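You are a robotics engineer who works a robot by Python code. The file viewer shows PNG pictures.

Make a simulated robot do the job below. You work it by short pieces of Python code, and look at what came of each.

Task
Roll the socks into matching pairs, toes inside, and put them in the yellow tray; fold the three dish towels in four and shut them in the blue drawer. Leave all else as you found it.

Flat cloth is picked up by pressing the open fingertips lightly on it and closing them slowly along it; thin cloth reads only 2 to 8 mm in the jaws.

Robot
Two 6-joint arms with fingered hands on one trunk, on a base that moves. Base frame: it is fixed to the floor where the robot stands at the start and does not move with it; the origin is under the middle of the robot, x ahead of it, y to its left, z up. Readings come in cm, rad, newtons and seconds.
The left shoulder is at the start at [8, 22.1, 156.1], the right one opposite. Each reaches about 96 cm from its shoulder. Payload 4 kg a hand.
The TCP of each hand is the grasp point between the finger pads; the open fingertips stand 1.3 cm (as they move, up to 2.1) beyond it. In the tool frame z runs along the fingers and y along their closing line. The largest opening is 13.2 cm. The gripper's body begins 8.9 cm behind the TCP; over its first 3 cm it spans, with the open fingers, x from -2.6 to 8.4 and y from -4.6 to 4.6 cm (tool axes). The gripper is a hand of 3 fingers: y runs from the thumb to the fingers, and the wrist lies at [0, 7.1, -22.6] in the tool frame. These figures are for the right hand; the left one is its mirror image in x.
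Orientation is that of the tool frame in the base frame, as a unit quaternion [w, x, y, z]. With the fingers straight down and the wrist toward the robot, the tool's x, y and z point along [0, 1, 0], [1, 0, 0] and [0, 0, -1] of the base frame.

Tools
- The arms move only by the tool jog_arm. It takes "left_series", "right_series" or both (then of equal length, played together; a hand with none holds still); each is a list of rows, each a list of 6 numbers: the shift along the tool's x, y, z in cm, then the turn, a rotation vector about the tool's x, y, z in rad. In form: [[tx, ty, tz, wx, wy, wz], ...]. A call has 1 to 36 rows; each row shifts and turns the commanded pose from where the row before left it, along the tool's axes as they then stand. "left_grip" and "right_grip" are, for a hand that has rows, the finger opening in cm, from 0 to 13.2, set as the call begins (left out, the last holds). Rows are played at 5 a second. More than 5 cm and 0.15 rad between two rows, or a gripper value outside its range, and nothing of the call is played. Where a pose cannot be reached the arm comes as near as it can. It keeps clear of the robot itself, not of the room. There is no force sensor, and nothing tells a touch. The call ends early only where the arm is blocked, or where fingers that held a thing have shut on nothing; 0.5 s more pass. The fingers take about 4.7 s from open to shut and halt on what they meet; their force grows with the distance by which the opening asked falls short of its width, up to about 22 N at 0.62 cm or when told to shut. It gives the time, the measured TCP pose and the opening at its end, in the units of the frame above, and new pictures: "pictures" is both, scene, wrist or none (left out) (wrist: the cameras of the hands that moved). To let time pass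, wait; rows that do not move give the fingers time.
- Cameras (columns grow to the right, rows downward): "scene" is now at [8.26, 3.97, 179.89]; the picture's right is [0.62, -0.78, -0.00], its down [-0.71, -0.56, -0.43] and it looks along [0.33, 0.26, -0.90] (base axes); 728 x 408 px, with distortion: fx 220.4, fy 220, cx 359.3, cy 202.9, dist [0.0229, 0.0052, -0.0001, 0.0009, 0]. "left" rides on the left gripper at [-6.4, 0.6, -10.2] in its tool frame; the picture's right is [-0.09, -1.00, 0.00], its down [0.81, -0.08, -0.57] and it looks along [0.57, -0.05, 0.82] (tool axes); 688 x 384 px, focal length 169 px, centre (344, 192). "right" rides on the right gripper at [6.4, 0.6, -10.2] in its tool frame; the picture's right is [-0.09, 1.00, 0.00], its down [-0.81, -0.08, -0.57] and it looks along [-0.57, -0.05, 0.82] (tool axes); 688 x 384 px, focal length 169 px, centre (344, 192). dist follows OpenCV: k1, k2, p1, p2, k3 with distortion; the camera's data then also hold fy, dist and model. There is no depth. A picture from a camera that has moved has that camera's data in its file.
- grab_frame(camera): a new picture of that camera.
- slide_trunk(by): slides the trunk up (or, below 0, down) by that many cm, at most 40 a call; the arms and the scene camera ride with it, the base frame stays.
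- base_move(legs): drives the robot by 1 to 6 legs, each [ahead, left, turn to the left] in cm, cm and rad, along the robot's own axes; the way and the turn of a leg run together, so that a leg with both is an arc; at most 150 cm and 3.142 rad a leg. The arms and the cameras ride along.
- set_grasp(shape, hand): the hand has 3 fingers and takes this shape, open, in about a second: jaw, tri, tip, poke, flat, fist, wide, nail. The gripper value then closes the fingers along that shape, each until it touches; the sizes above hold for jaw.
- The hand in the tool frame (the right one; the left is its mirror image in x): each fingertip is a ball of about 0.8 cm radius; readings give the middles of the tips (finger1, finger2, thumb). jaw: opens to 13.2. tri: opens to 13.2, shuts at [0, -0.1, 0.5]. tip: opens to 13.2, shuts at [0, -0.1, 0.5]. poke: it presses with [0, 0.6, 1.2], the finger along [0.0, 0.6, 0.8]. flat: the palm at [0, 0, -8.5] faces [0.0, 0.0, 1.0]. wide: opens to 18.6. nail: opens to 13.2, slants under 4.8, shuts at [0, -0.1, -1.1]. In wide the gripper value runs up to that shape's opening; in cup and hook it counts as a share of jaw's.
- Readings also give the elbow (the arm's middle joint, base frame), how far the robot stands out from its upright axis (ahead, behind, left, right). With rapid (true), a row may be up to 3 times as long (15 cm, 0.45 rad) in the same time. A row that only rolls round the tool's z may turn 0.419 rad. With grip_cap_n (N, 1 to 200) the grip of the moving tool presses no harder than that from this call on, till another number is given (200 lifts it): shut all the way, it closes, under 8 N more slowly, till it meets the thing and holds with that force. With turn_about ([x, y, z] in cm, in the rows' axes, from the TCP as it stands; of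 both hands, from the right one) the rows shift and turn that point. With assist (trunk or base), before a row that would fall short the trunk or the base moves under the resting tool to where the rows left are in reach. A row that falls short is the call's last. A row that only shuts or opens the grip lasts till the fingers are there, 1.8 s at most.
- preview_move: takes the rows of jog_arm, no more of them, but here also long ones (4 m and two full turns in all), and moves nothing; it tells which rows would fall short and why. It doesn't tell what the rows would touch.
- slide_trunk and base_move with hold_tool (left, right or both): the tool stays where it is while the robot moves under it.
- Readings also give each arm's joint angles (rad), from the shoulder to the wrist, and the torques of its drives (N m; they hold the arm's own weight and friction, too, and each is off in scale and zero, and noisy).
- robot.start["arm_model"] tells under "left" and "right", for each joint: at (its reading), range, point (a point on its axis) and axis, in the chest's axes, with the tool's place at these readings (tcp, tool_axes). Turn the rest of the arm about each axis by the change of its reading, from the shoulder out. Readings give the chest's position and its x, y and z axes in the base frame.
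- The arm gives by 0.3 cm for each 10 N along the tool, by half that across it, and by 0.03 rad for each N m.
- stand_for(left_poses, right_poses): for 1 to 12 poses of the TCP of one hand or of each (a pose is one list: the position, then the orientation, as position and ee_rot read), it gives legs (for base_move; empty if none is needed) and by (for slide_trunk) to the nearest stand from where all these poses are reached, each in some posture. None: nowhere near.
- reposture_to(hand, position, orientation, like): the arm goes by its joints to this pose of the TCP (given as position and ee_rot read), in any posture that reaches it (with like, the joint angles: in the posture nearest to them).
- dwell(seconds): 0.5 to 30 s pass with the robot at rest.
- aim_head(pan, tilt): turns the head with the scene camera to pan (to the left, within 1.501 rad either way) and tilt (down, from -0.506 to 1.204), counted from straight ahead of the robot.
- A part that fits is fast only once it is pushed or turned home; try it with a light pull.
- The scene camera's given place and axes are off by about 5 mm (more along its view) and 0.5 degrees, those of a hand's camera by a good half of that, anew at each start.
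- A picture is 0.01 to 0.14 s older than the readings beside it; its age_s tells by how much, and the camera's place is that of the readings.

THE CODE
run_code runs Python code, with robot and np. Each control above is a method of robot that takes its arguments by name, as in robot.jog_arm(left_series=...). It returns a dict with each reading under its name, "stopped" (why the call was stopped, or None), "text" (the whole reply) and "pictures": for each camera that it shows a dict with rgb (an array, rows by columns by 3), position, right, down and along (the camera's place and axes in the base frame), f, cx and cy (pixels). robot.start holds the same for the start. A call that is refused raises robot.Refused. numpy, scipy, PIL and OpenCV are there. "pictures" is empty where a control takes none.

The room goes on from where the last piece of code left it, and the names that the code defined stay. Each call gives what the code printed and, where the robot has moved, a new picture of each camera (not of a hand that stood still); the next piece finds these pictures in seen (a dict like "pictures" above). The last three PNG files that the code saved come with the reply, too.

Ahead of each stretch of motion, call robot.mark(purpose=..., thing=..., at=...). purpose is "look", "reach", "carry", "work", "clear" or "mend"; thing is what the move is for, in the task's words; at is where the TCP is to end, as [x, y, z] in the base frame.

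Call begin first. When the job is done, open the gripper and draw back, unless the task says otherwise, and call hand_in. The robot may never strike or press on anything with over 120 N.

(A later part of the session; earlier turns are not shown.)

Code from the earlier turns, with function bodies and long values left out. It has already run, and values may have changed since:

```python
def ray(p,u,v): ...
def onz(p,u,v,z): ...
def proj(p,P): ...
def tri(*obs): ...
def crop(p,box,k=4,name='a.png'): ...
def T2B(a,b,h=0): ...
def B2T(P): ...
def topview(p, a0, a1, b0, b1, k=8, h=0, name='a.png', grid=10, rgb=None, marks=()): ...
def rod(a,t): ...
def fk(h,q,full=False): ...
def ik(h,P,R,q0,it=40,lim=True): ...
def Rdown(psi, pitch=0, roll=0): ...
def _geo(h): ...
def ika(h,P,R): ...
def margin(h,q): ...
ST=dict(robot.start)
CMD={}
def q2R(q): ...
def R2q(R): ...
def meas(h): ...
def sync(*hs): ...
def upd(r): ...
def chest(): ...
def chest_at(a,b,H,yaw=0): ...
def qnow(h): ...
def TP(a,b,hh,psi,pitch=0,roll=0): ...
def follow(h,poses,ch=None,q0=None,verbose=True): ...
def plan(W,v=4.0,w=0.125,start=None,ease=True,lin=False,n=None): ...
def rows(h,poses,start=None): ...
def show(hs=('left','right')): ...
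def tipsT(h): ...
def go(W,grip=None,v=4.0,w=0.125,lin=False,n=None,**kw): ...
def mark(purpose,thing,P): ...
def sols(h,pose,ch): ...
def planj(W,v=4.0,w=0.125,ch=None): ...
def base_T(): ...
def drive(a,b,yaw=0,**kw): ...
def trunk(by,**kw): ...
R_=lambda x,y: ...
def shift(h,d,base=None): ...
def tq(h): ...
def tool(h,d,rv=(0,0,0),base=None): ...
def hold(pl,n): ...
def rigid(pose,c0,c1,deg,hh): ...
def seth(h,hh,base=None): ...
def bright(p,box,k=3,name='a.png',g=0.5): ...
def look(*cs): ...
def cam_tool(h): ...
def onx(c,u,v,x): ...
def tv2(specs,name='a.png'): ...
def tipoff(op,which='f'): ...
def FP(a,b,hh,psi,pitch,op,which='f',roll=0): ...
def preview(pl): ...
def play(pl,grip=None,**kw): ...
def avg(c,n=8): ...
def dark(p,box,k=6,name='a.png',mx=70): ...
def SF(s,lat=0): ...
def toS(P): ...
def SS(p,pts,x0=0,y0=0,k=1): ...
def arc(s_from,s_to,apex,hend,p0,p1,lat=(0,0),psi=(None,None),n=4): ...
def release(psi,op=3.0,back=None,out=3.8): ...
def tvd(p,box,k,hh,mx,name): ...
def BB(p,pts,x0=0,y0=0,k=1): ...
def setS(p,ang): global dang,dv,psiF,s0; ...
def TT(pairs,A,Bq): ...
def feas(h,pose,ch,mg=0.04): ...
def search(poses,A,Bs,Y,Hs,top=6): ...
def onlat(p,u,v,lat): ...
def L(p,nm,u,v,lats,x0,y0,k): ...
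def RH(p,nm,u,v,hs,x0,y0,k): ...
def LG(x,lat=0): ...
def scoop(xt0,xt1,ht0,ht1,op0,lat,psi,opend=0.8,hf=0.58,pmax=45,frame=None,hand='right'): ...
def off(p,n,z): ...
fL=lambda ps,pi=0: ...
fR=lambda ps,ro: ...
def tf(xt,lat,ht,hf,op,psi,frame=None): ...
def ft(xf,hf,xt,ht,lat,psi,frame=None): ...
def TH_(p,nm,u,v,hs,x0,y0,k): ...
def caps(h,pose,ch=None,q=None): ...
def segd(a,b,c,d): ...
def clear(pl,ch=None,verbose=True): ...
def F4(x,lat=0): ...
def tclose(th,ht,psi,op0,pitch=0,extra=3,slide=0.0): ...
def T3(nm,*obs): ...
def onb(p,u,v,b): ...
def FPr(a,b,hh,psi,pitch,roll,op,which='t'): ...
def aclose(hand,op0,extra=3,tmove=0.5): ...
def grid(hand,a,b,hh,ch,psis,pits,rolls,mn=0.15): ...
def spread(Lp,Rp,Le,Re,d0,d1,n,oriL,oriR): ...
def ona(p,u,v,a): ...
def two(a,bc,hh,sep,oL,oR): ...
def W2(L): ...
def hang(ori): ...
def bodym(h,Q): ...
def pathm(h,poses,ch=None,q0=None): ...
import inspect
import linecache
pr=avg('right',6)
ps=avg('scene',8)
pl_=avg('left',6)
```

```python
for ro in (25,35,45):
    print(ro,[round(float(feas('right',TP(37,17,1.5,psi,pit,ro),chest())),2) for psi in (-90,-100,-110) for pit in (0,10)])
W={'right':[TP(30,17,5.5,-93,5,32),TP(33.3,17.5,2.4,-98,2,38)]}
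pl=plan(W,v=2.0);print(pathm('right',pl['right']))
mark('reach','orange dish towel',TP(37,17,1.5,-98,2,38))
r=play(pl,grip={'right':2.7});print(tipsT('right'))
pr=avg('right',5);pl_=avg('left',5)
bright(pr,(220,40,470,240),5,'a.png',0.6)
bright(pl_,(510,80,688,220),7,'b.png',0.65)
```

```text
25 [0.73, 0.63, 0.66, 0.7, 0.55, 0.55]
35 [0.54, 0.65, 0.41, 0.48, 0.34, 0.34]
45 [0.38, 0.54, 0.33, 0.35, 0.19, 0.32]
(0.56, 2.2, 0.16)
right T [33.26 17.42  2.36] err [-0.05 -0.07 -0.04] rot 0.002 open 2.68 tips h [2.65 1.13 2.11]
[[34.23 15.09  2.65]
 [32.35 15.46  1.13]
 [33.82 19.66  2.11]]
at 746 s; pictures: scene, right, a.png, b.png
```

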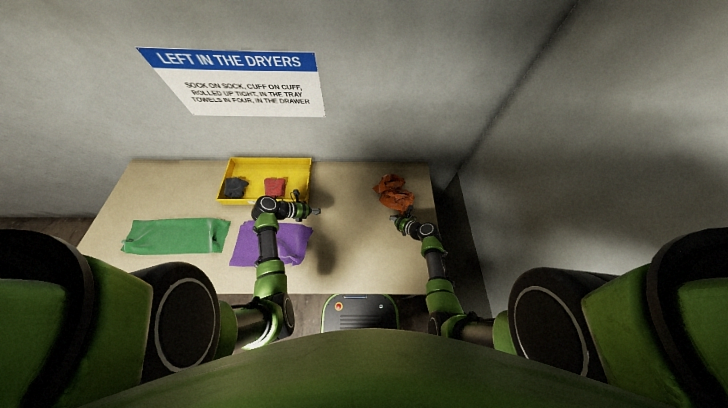

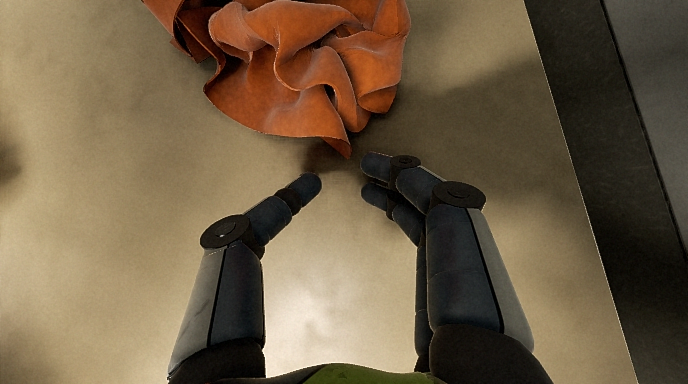

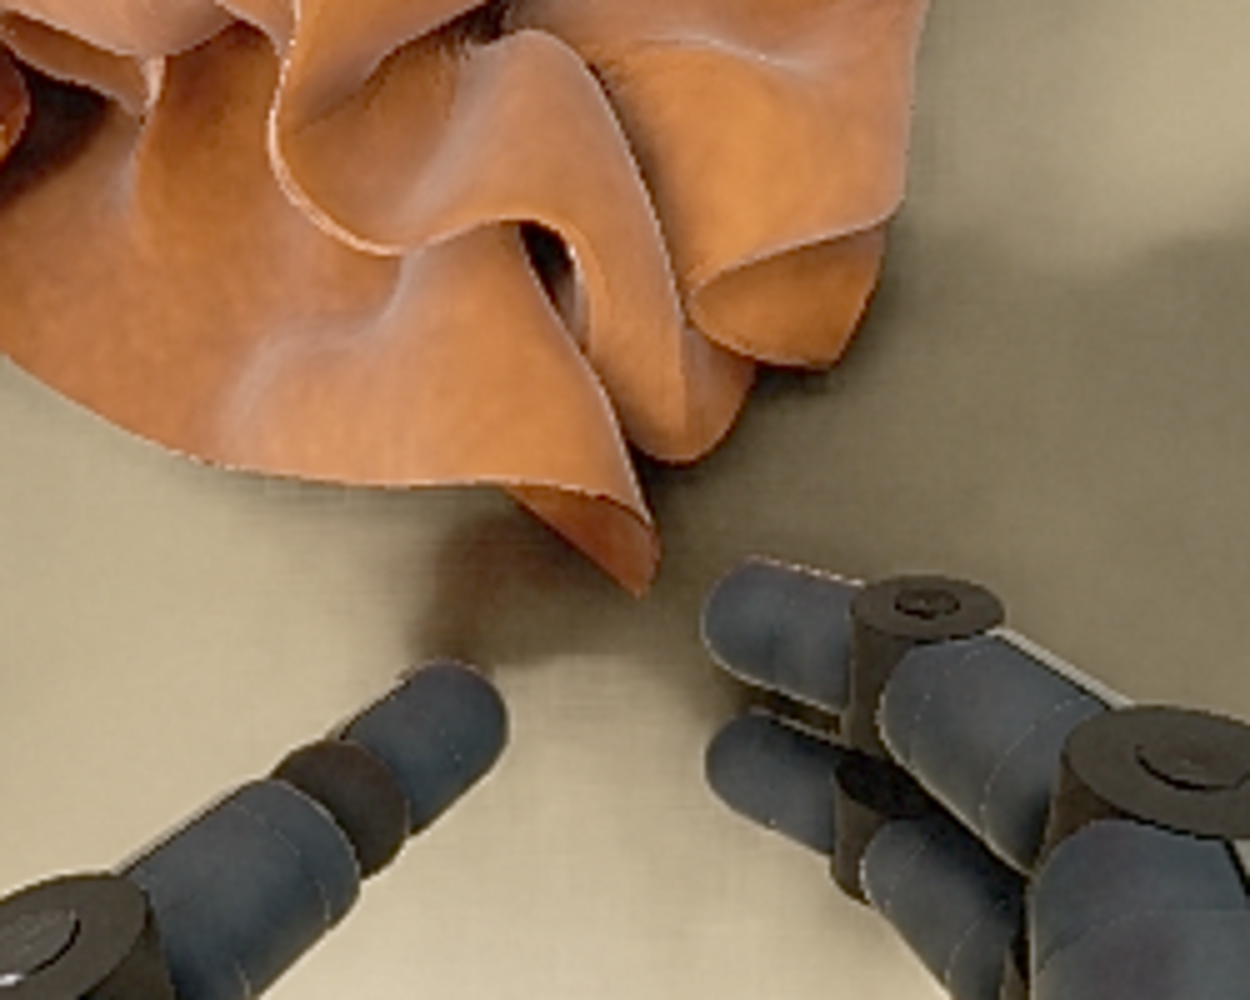

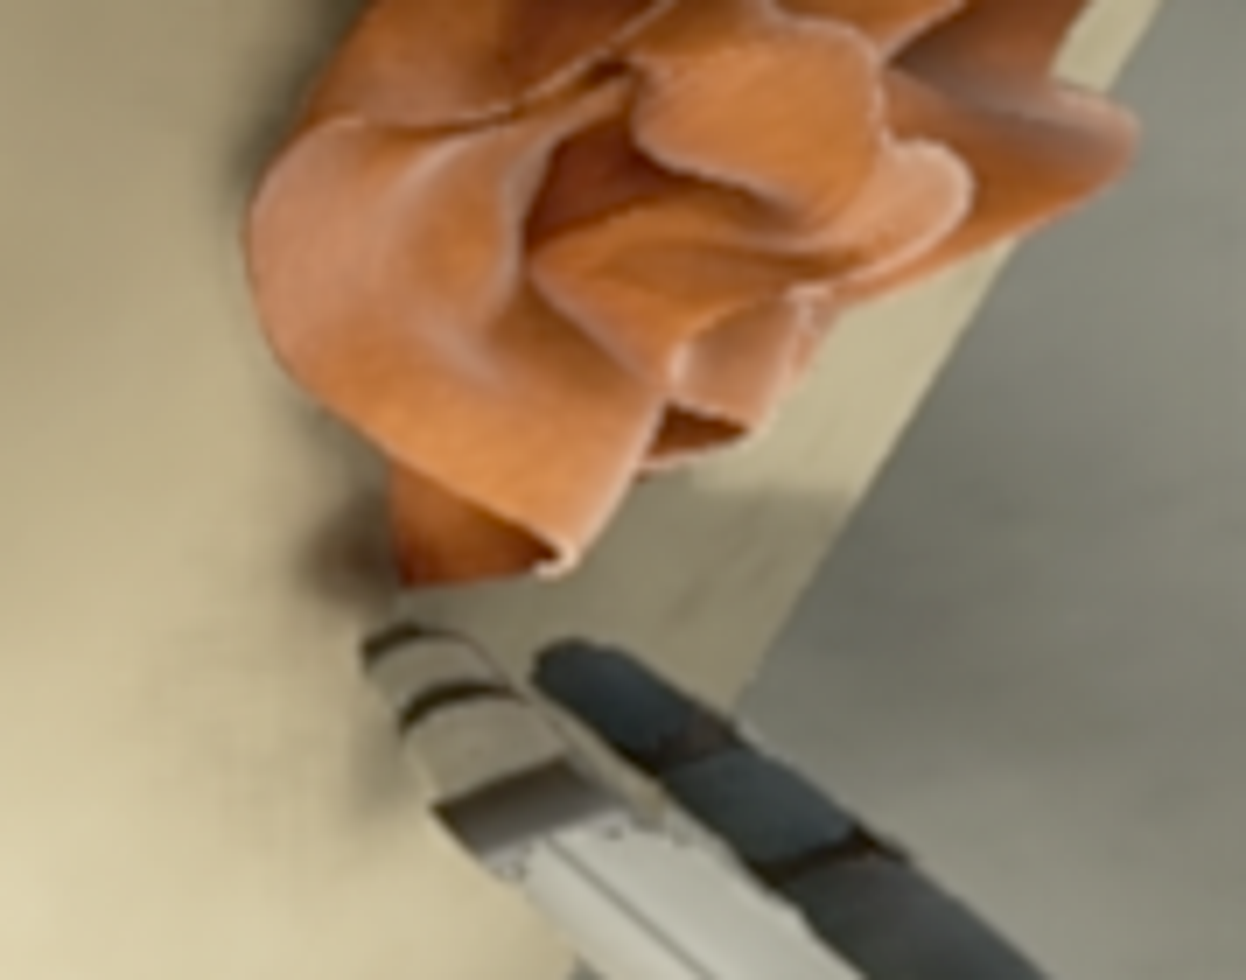

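```python
r=go({'right':[TP(35.2,17.2,1.9,-98,2,38),TP(36.95,17.2,1.8,-98,2,38)]},v=0.9);print(tipsT('right'))
pr=avg('right',4);pl_=avg('left',4)
bright(pr,(220,40,470,240),5,'a.png',0.6)
bright(pl_,(510,80,688,220),7,'b.png',0.65)
```

```text
right T [36.95 17.15  1.81] err [-0.01 -0.05  0.01] rot 0.004 open 2.68 tips h [2.1  0.58 1.56]
[[37.92 14.82  2.1 ]
 [36.04 15.19  0.58]
 [37.51 19.38  1.56]]
at 747 s; pictures: scene, right, a.png, b.png
```

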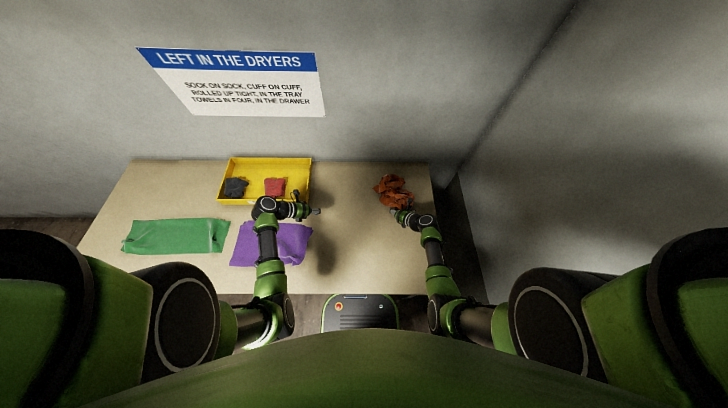

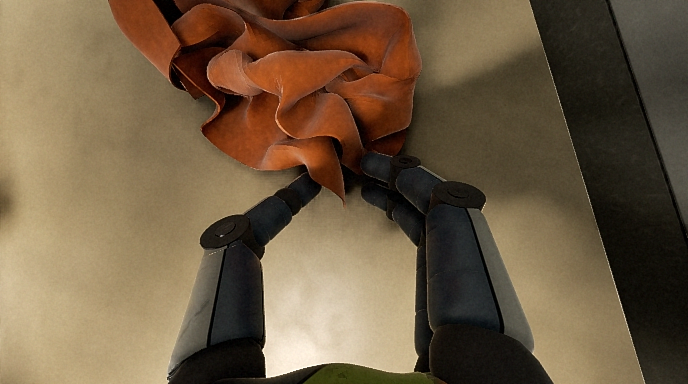

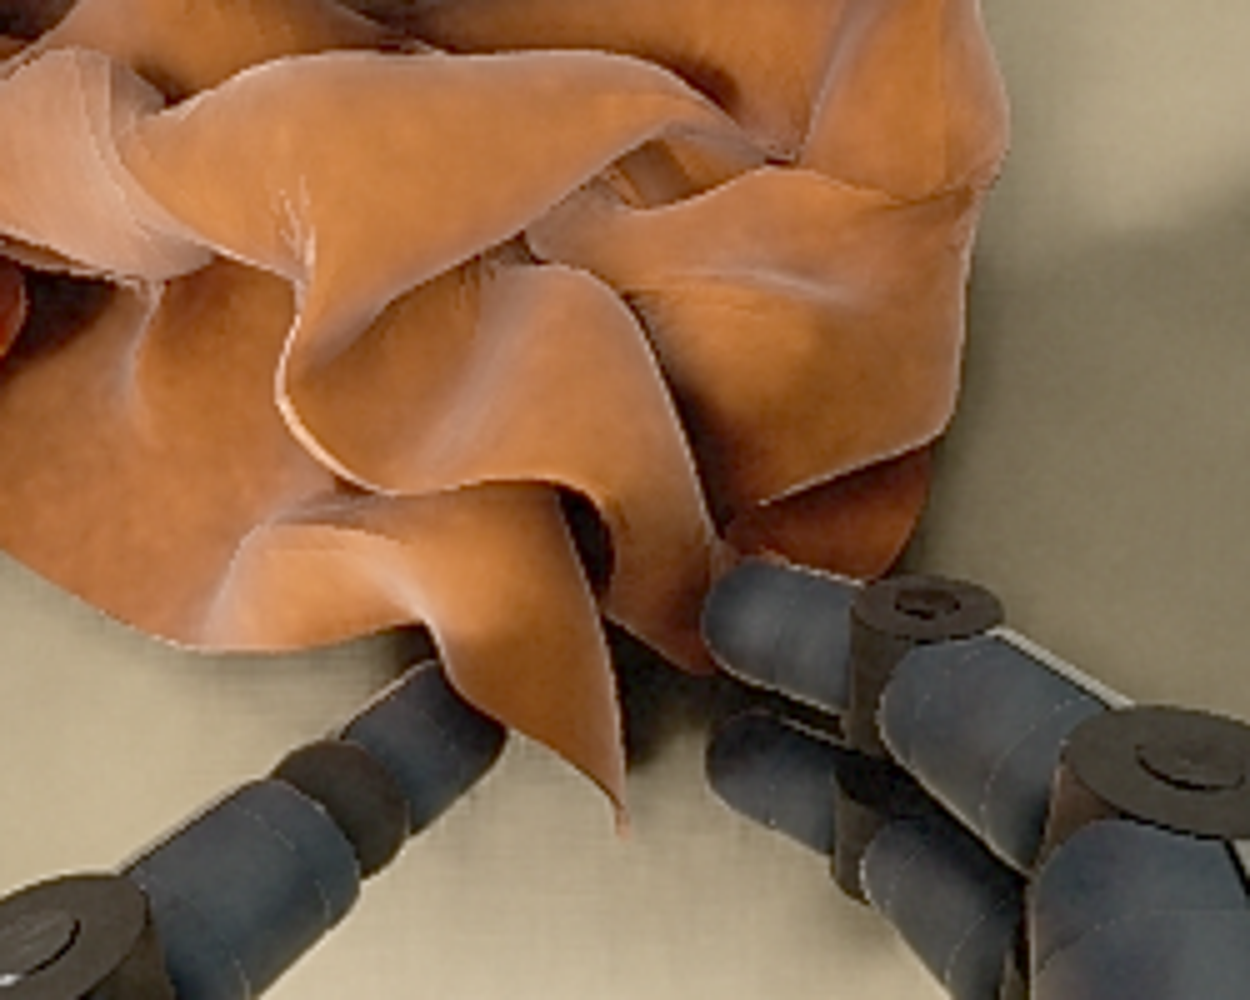

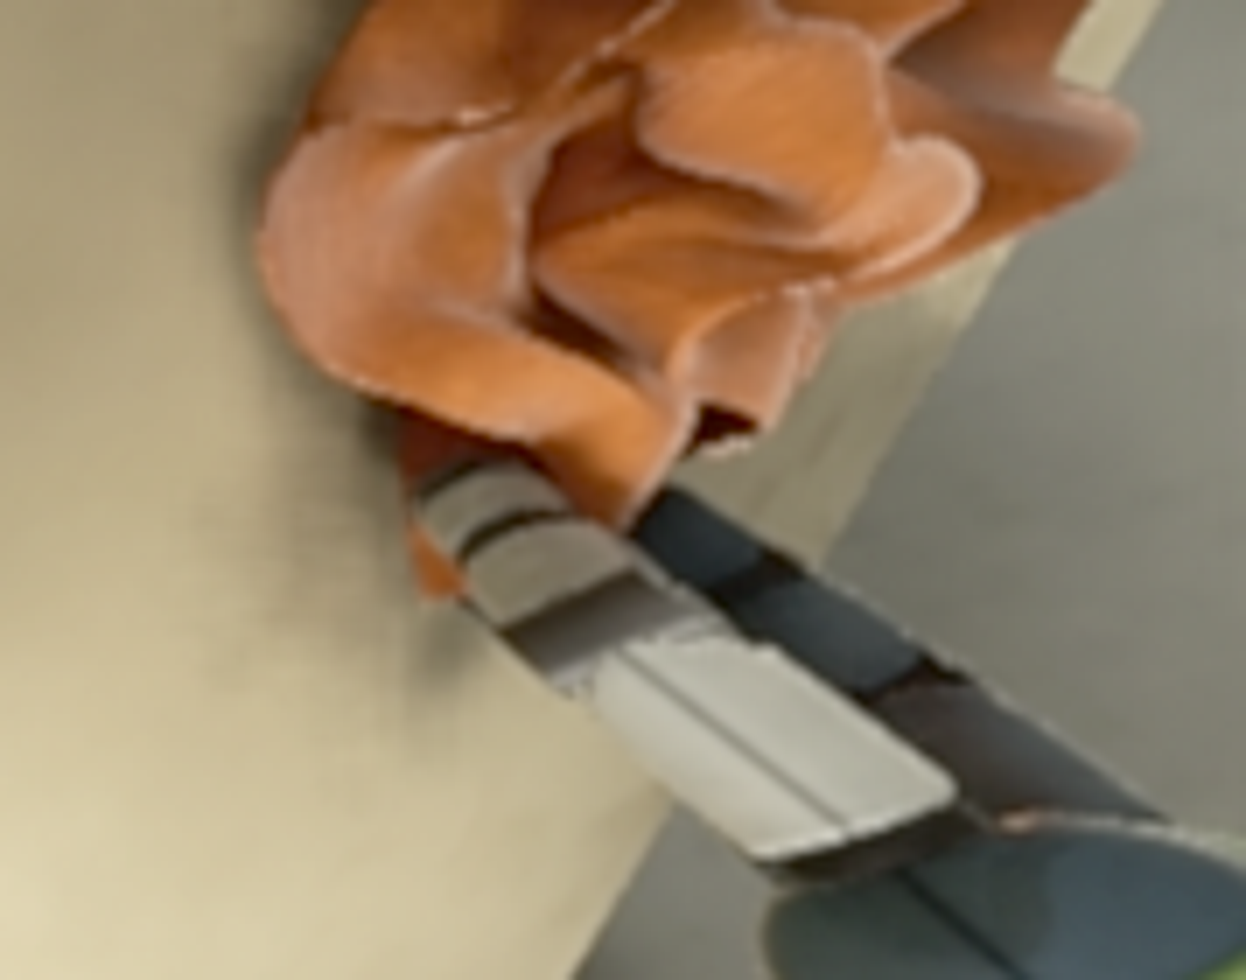

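```python
mark('work','orange dish towel',TP(34,20,9,-96,8,30))
r=play(hold({'right':[CMD['right']]},7),grip={'right':0},grip_cap_n=14,quiet=True)
p0=avg('right',2);bright(p0,(220,40,470,240),4,'b.png',0.6)
r=go({'right':[TP(36.3,17.6,3.8,-98,2,37),TP(34,20,9,-96,8,30)]},v=[0.8,2.0])
pr=avg('right',3);pl_=avg('left',3)
bright(pr,(220,40,470,240),4,'a.png',0.6)
for hh in (50,56):
    print(hh,feas('right',TP(27,31,hh,-92,68,0),chest()),feas('left',TP(24,53,30,108,60,0),chest()))
```

```text
right T [33.98 19.92  8.97] err [-0.03 -0.08 -0.03] rot 0.003 open 0.0 tips h [8.86 7.97 8.67]
50 0.4711582722430179 0.15930039598662232
56 0.3786883359150903 0.15930039598662232
at 752 s; pictures: scene, right, b.png, a.png
```

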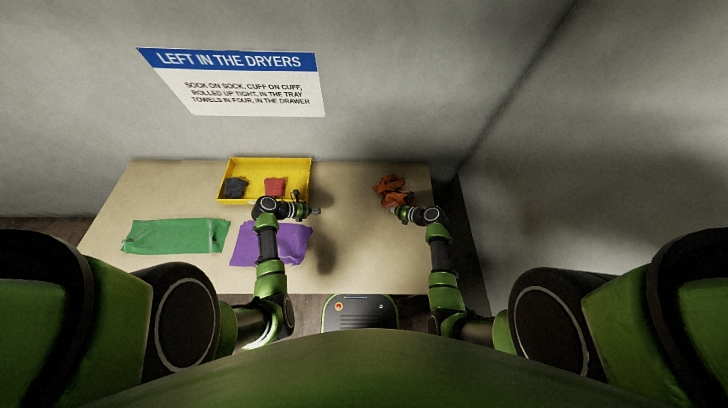

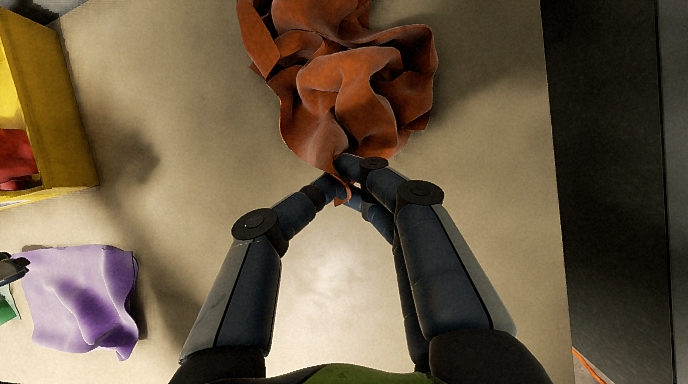

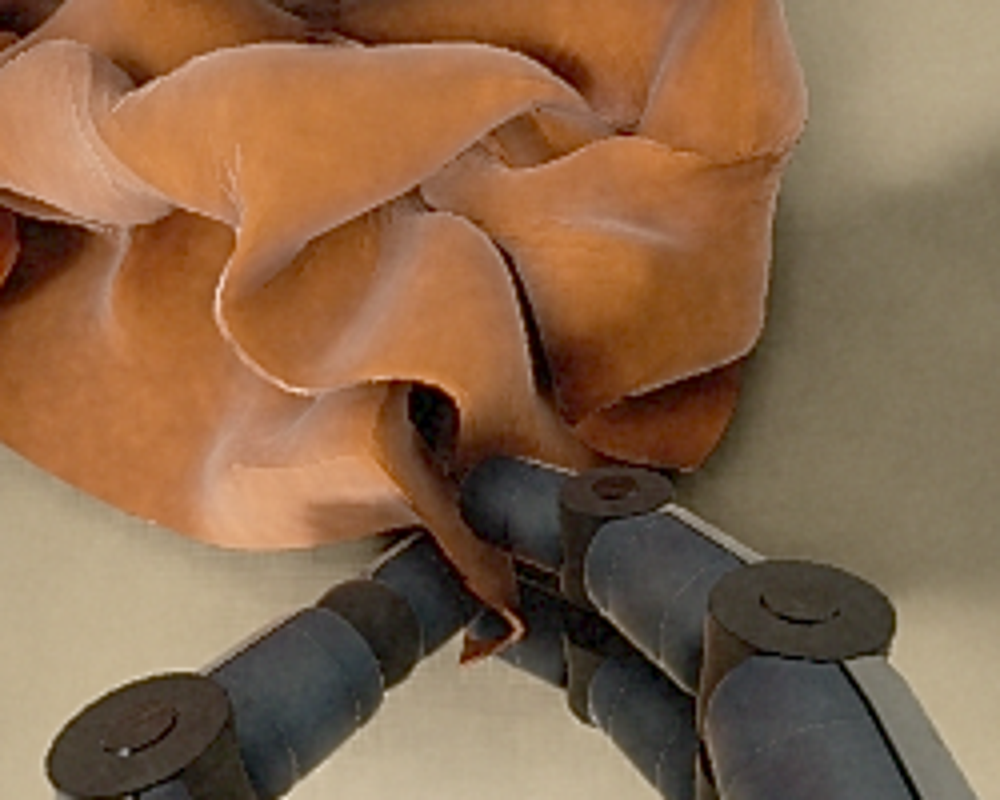

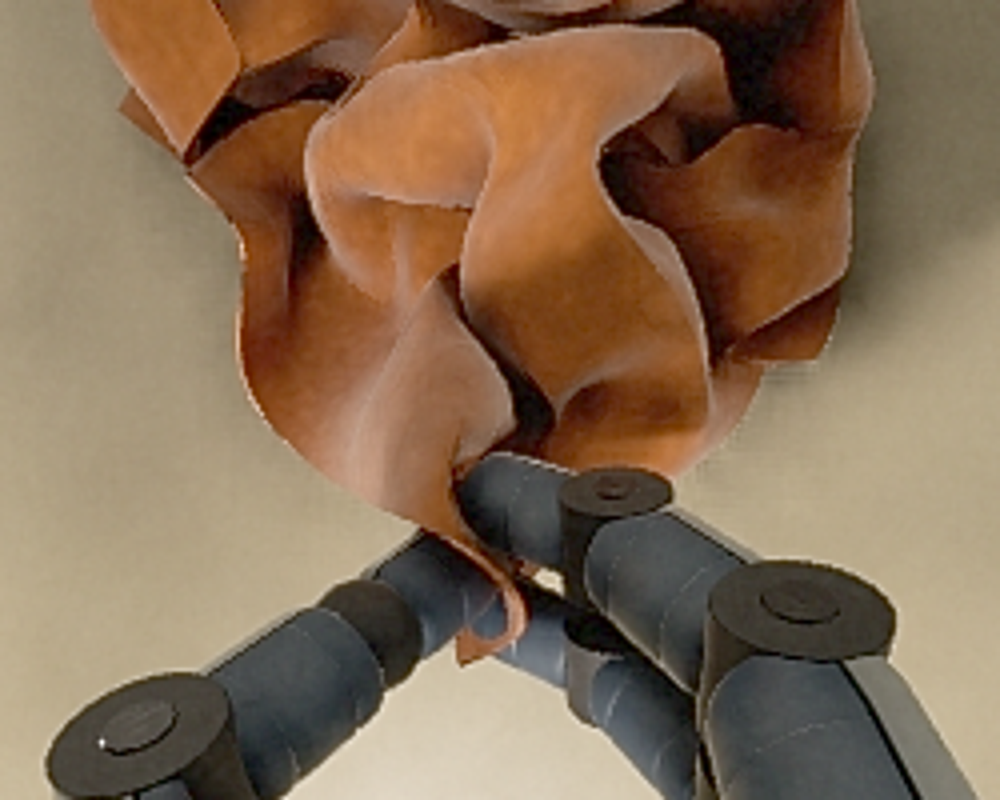

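```python
Wr=[TP(33,25,25,-96,22,18),TP(31,30,43,-94,48,6),TP(29,33,57,-92,68,0)]
Wl=[TP(29,58,17,97,22,-14),TP(27,57,25,103,42,-8),TP(25,55,31,108,60,0)]
pl=plan({'left':Wl,'right':Wr},v=3.4);print(pathm('left',pl['left']),pathm('right',pl['right']));clear(pl)
print('wrist b min',min(B2T(P+R@np.array([0,7.1,-22.6]))[1] for P,R in pl['right']))
mark('work','orange dish towel',Wr[-1])
r=play(pl,grip={'left':4.5});print(B2T(np.array(ST['right_elbow'])))
upd(robot.dwell(seconds=2.5))
pl_=avg('left',4);pr=avg('right',3);ps=avg('scene',5)
bright(pl_,(0,0,688,384),2,'a.png',0.6);bright(ps,(290,120,450,280),6,'b.png',0.6);bright(pr,(300,0,688,250),3,'c.png',0.6)
```

```text
(0.2, 2.5, 0.07) (0.4, 3.1, 0.11)
clearance (np.float64(29.2), 7, 'fing', 'fing')
wrist b min 8.699085256594099
left T [25.04 54.87 31.01] err [ 0.02 -0.13  0.01] rot 0.003 open 4.47 tips h [28.08 28.05 33.57]
right T [29.01 32.85 57.03] err [-0.01 -0.15  0.03] rot 0.004 open 0.0 tips h [56.23 56.46 57.35]
[ 1.33 13.06 37.6 ]
at 760 s; pictures: scene, right, left, a.png, b.png, c.png
```

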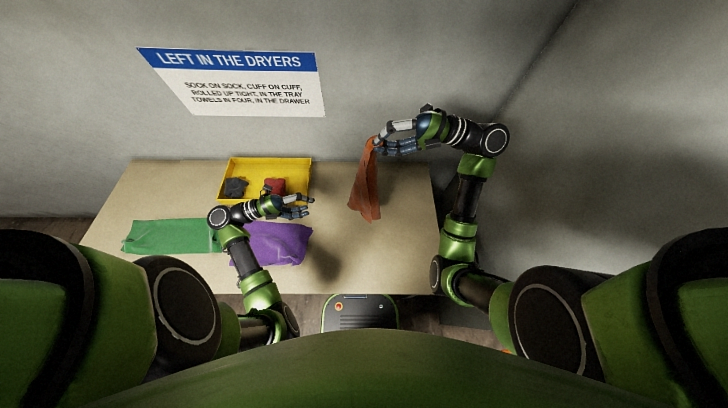

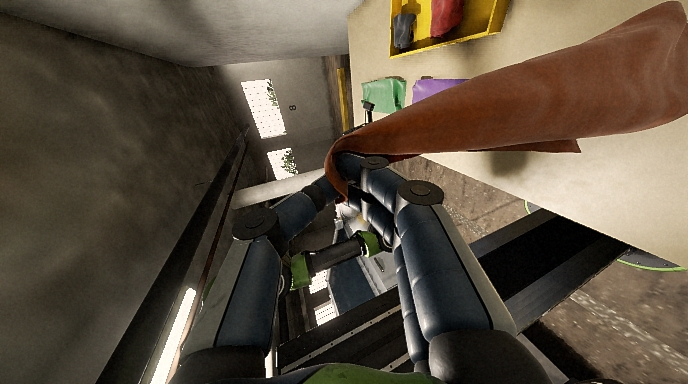

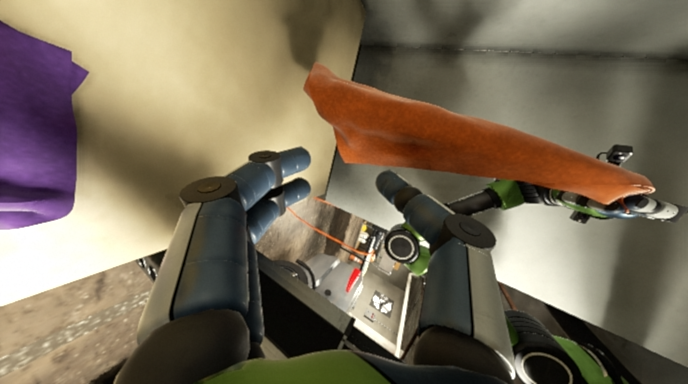

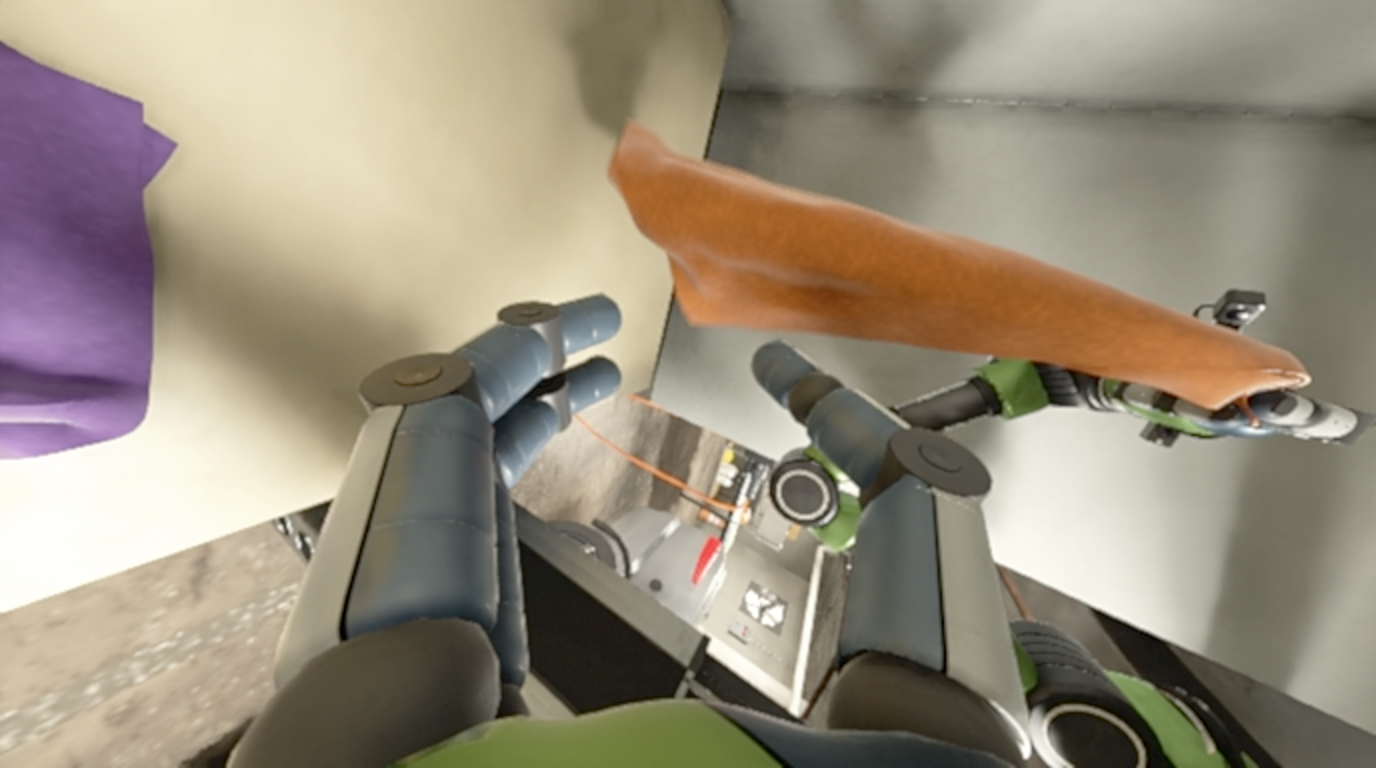

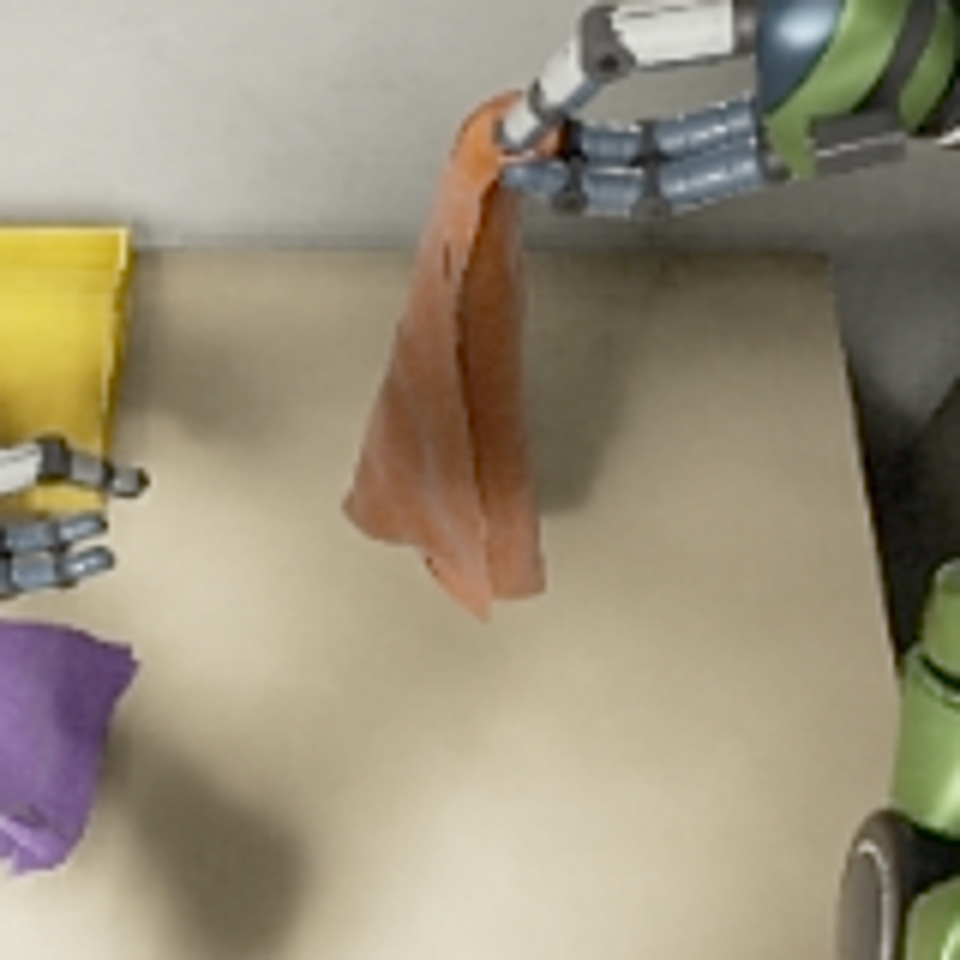

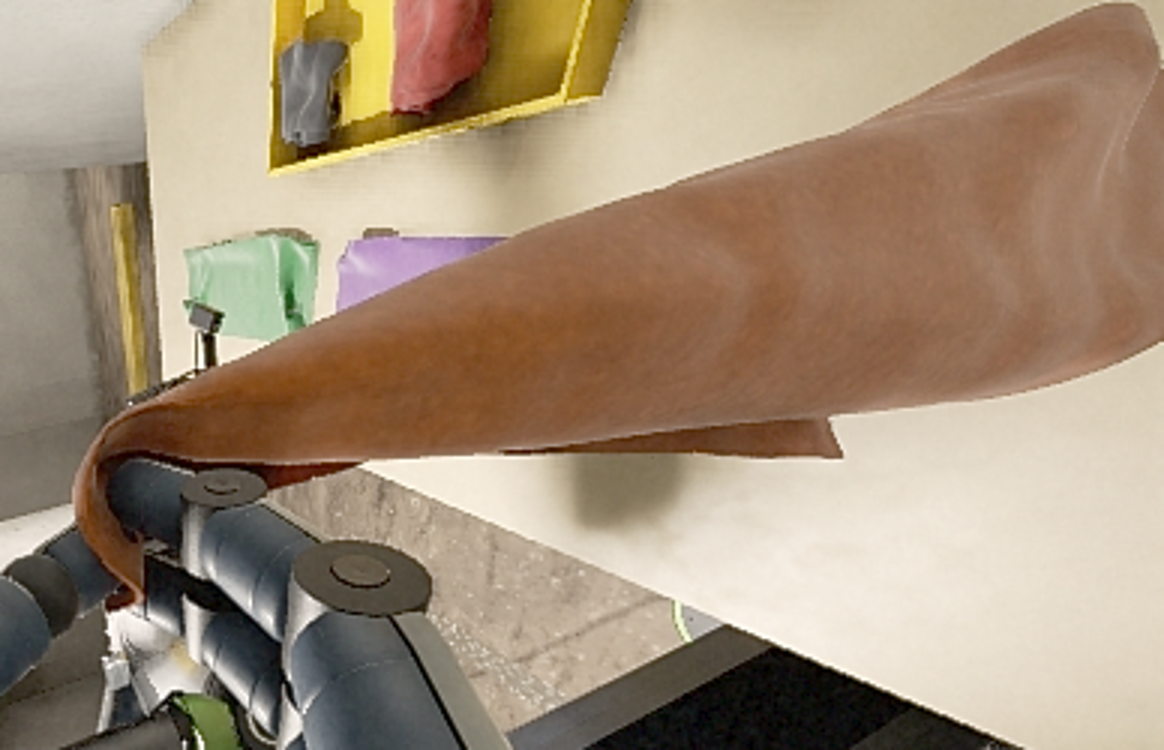

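```python
cA=T3('corner',(pl_,345,162.3),(ps,290+487/6,120+622/6),(pr,300+843/3,458/3));print(np.linalg.norm(cA-B2T(CMD['right'][0])))
T3('lobe',(pl_,305,87),(ps,290+345/6,120+508/6))
T3('lobe2',(pl_,314,61),(ps,290+345/6,120+508/6))
T3('hem low',(pl_,334,125),(ps,290+425/6,120+555/6))
for nm,u,v in [('h1',850,335),('h2',990,358),('h3',1210,408)]:
    print(nm,[onb(pl_,u/2,v/2,b) for b in (32,33,34,35)])
for nm,u,v in [('h1',478,500),('h2',460,350),('h3',470,240)]:
    print(nm,[ona(ps,290+u/6,120+v/6,a) for a in (25,26,27,28)])
bright(pl_,(280,40,480,200),6,'a.png',0.55);bright(ps,(335,170,395,235),14,'b.png',0.6)
```

```text
corner [22.6 32.6 20.4] [0.06 0.14 0.13]
37.13611586158639
lobe [33.3 41.9 14.8] [0.11 0.11]
lobe2 [35.3 41.9 14.9] [1.91 1.91]
hem low [28.8 36.3 17.8] [0.49 0.49]
h1 [array([26.2, 32. , 35.5]), array([26.3, 33. , 35.5]), array([26.3, 34. , 35.5]), array([26.4, 35. , 35.5])]
h2 [array([27.5, 32. , 45.4]), array([27.5, 33. , 45.1]), array([27.5, 34. , 44.8]), array([27.6, 35. , 44.5])]
h3 [array([28.1, 32. , 56.9]), array([28.1, 33. , 56.3]), array([28.1, 34. , 55.7]), array([28.1, 35. , 55. ])]
h1 [array([25. , 33.5, 32.5]), array([26. , 33.4, 30.5]), array([27. , 33.3, 28.5]), array([28. , 33.2, 26.5])]
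h2 [array([25. , 35. , 47.5]), array([26. , 34.9, 45.9]), array([27. , 34.9, 44.4]), array([28. , 34.8, 42.9])]
h3 [array([25. , 34.8, 55.4]), array([26. , 34.8, 54.1]), array([27. , 34.7, 52.8]), array([28. , 34.6, 51.5])]
at 760 s; pictures: a.png, b.png
```

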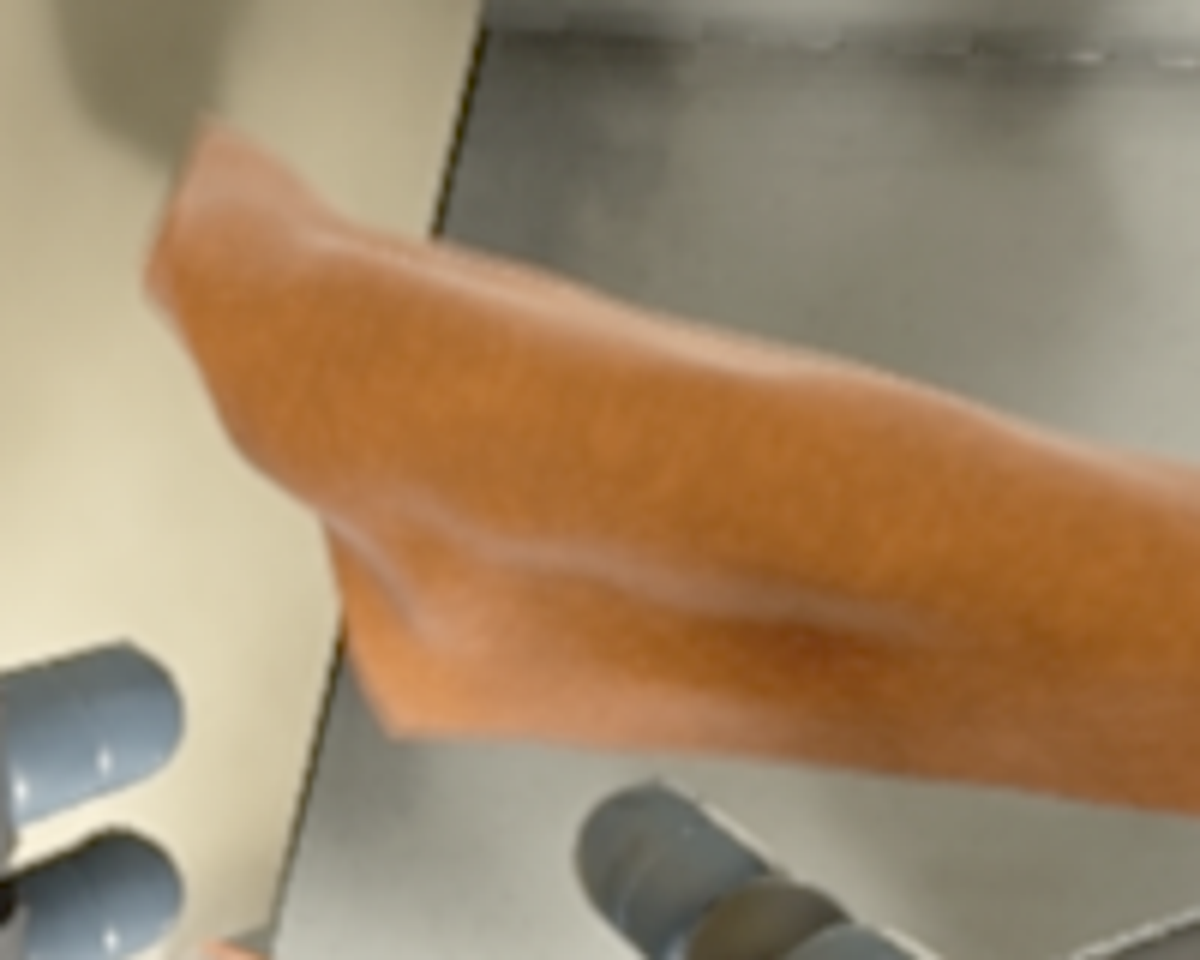

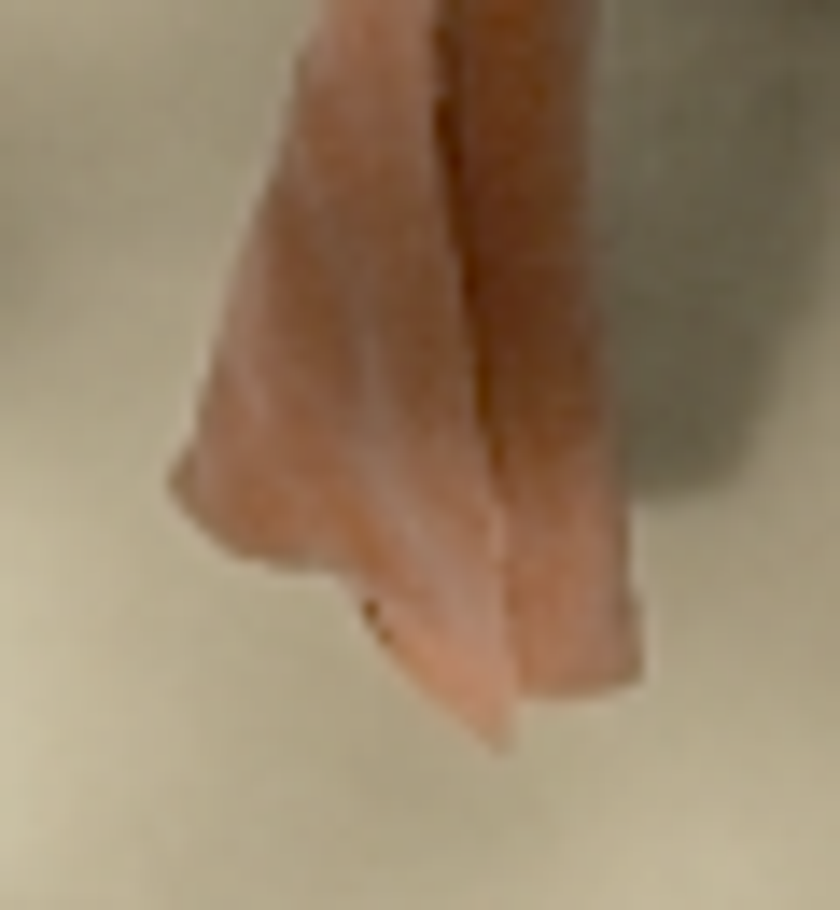

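```python
tg=cA+np.array([2.1,1.2,1.7])
for ba in (-17.8,-22,-26,-30):
  for bb in (36.5,32):
    ch=chest_at(ba,bb,156.1)
    print(ba,bb,'R %.2f'%feas('right',CMD['right'],ch),grid('left',*tg,ch,(90,100,110,120),(0,15,30),(-50,-65,-80),0.1)[:40:3])
```

```text
-17.8 36.5 R 0.43 [(0.41, 100, 0, -50), (0.14, 90, 15, -50), (0.1, 100, 0, -65)]
-17.8 32 R 0.42 [(0.36, 90, 0, -50), (0.31, 110, 0, -50), (0.12, 90, 30, -65)]
-22 36.5 R 0.57 [(0.39, 100, 0, -50), (0.23, 90, 15, -50), (0.1, 100, 15, -50)]
-22 32 R 0.56 [(0.43, 110, 0, -50), (0.37, 100, 0, -50), (0.18, 90, 30, -65)]
-26 36.5 R 0.58 [(0.43, 90, 0, -50), (0.29, 90, 15, -50), (0.16, 110, 15, -50), (0.11, 100, 0, -65)]
-26 32 R 0.65 [(0.47, 90, 0, -50), (0.4, 90, 15, -50), (0.22, 110, 0, -65), (0.12, 100, 30, -50), (0.11, 90, 0, -65)]
-30 36.5 R 0.57 [(0.38, 110, 0, -50), (0.3, 90, 0, -50), (0.22, 110, 0, -65), (0.13, 90, 30, -65)]
-30 32 R 0.64 [(0.4, 90, 15, -50), (0.38, 100, 0, -50), (0.26, 90, 30, -65), (0.17, 100, 30, -50), (0.16, 90, 15, -65), (0.12, 110, 15, -50)]
at 760 s; pictures: none, as the robot has not moved
```

```python
best=[]
E=TP(tg[0]-5,tg[1]-1.0,tg[2]+0.6,100,0,-55)
for mid in [TP(21,45,27,104,30,-25),TP(22,45,27,100,20,-20),TP(22,46,27,95,20,-25),TP(22,46,27,110,15,-25)]:
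    pl=plan({'left':[mid,E]},v=3,w=0.14);print(pathm('left',pl['left']),len(pl['left']))
for ro in (-45,-50,-55,-60):
    print(ro,[round(float(feas('left',TP(tg[0]-d,tg[1]-0.2*d,tg[2],psi,pit,ro),chest())),2) for d in (5,0) for psi in (100,110) for pit in (0,-10)])
```

```text
(0.17, -0.9, 0.51) 11
(0.17, 0.5, 0.44) 12
(0.17, 0.2, 0.51) 12
(0.17, -0.3, 0.33) 13
-45 [0.37, 0.45, 0.1, 0.23, 0.49, 0.58, 0.29, 0.39]
-50 [0.26, 0.39, 0.02, 0.19, 0.41, 0.59, 0.2, 0.34]
-55 [0.15, 0.32, -0.06, 0.14, 0.35, 0.53, 0.11, 0.28]
-60 [0.02, 0.25, -0.13, 0.09, 0.27, 0.45, 0.0, 0.22]
at 760 s; pictures: none, as the robot has not moved
```

```python
res=[]
for E_ in [(100,-8,-50),(100,0,-45),(105,-8,-48)]:
  E=TP(tg[0]-4.5,tg[1]-0.9,tg[2]+0.8,*E_)
  for a in (22,25):
    for b in (43,47):
      for psi in (90,105):
        for pit in (0,10,20):
          for ro in (-10,-25):
            pl=plan({'left':[TP(a-3*(b==43),b,26,psi,pit,ro),E]},v=3.5,w=0.147);m=pathm('left',pl['left']);res.append((m[2],m[1],m[0],len(pl['left']),E_,a,b,psi,pit,ro))
for x in sorted([x for x in res if x[1]>0.8 and x[2]>0.08])[:8]:print(x)
```

```text
(0.22, 1.3, 0.22, 14, (100, -8, -50), 25, 43, 105, 0, -10)
(0.24, 1.1, 0.23, 13, (100, -8, -50), 25, 43, 105, 10, -10)
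(0.25, 1.0, 0.21, 13, (100, 0, -45), 25, 47, 105, 0, -25)
(0.25, 1.3, 0.22, 13, (105, -8, -48), 25, 43, 105, 0, -10)
(0.25, 1.4, 0.2, 14, (100, -8, -50), 22, 47, 105, 0, -10)
(0.25, 1.4, 0.22, 13, (100, 0, -45), 25, 43, 105, 0, -10)
(0.26, 1.0, 0.2, 14, (100, -8, -50), 22, 43, 90, 0, -10)
(0.26, 1.0, 0.2, 14, (105, -8, -48), 22, 43, 90, 0, -10)
at 760 s; pictures: none, as the robot has not moved
```

```python
E=TP(tg[0]-5,tg[1]-0.9,tg[2]+0.8,100,-8,-50)
pl=plan({'left':[TP(22,47,26,105,0,-10),TP(19.8,38,23.8,102,-6,-36),E]},v=3.0,w=0.14);print(pathm('left',pl['left']));clear(pl)
mark('reach','orange dish towel',TP(*tg,100,-8,-50))
r=play(pl);print(tipsT('left'))
pl_=avg('left',4);pr=avg('right',3);ps=avg('scene',5)
bright(pl_,(180,20,520,270),4,'a.png',0.6);bright(ps,(320,170,400,260),10,'b.png',0.6);bright(pr,(480,80,688,220),5,'c.png',0.6)
```

```text
(0.21, 1.5, 0.23)
clearance (np.float64(4.9), 13, 'wrist', 'upper')
left T [19.8  32.78 22.88] err [ 0.05 -0.13 -0.04] rot 0.005 open 4.47 tips h [23.86 22.02 22.21]
[[20.45 35.9  23.86]
 [18.87 35.9  22.02]
 [20.68 29.76 22.21]]
at 764 s; pictures: scene, left, a.png, b.png, c.png
```

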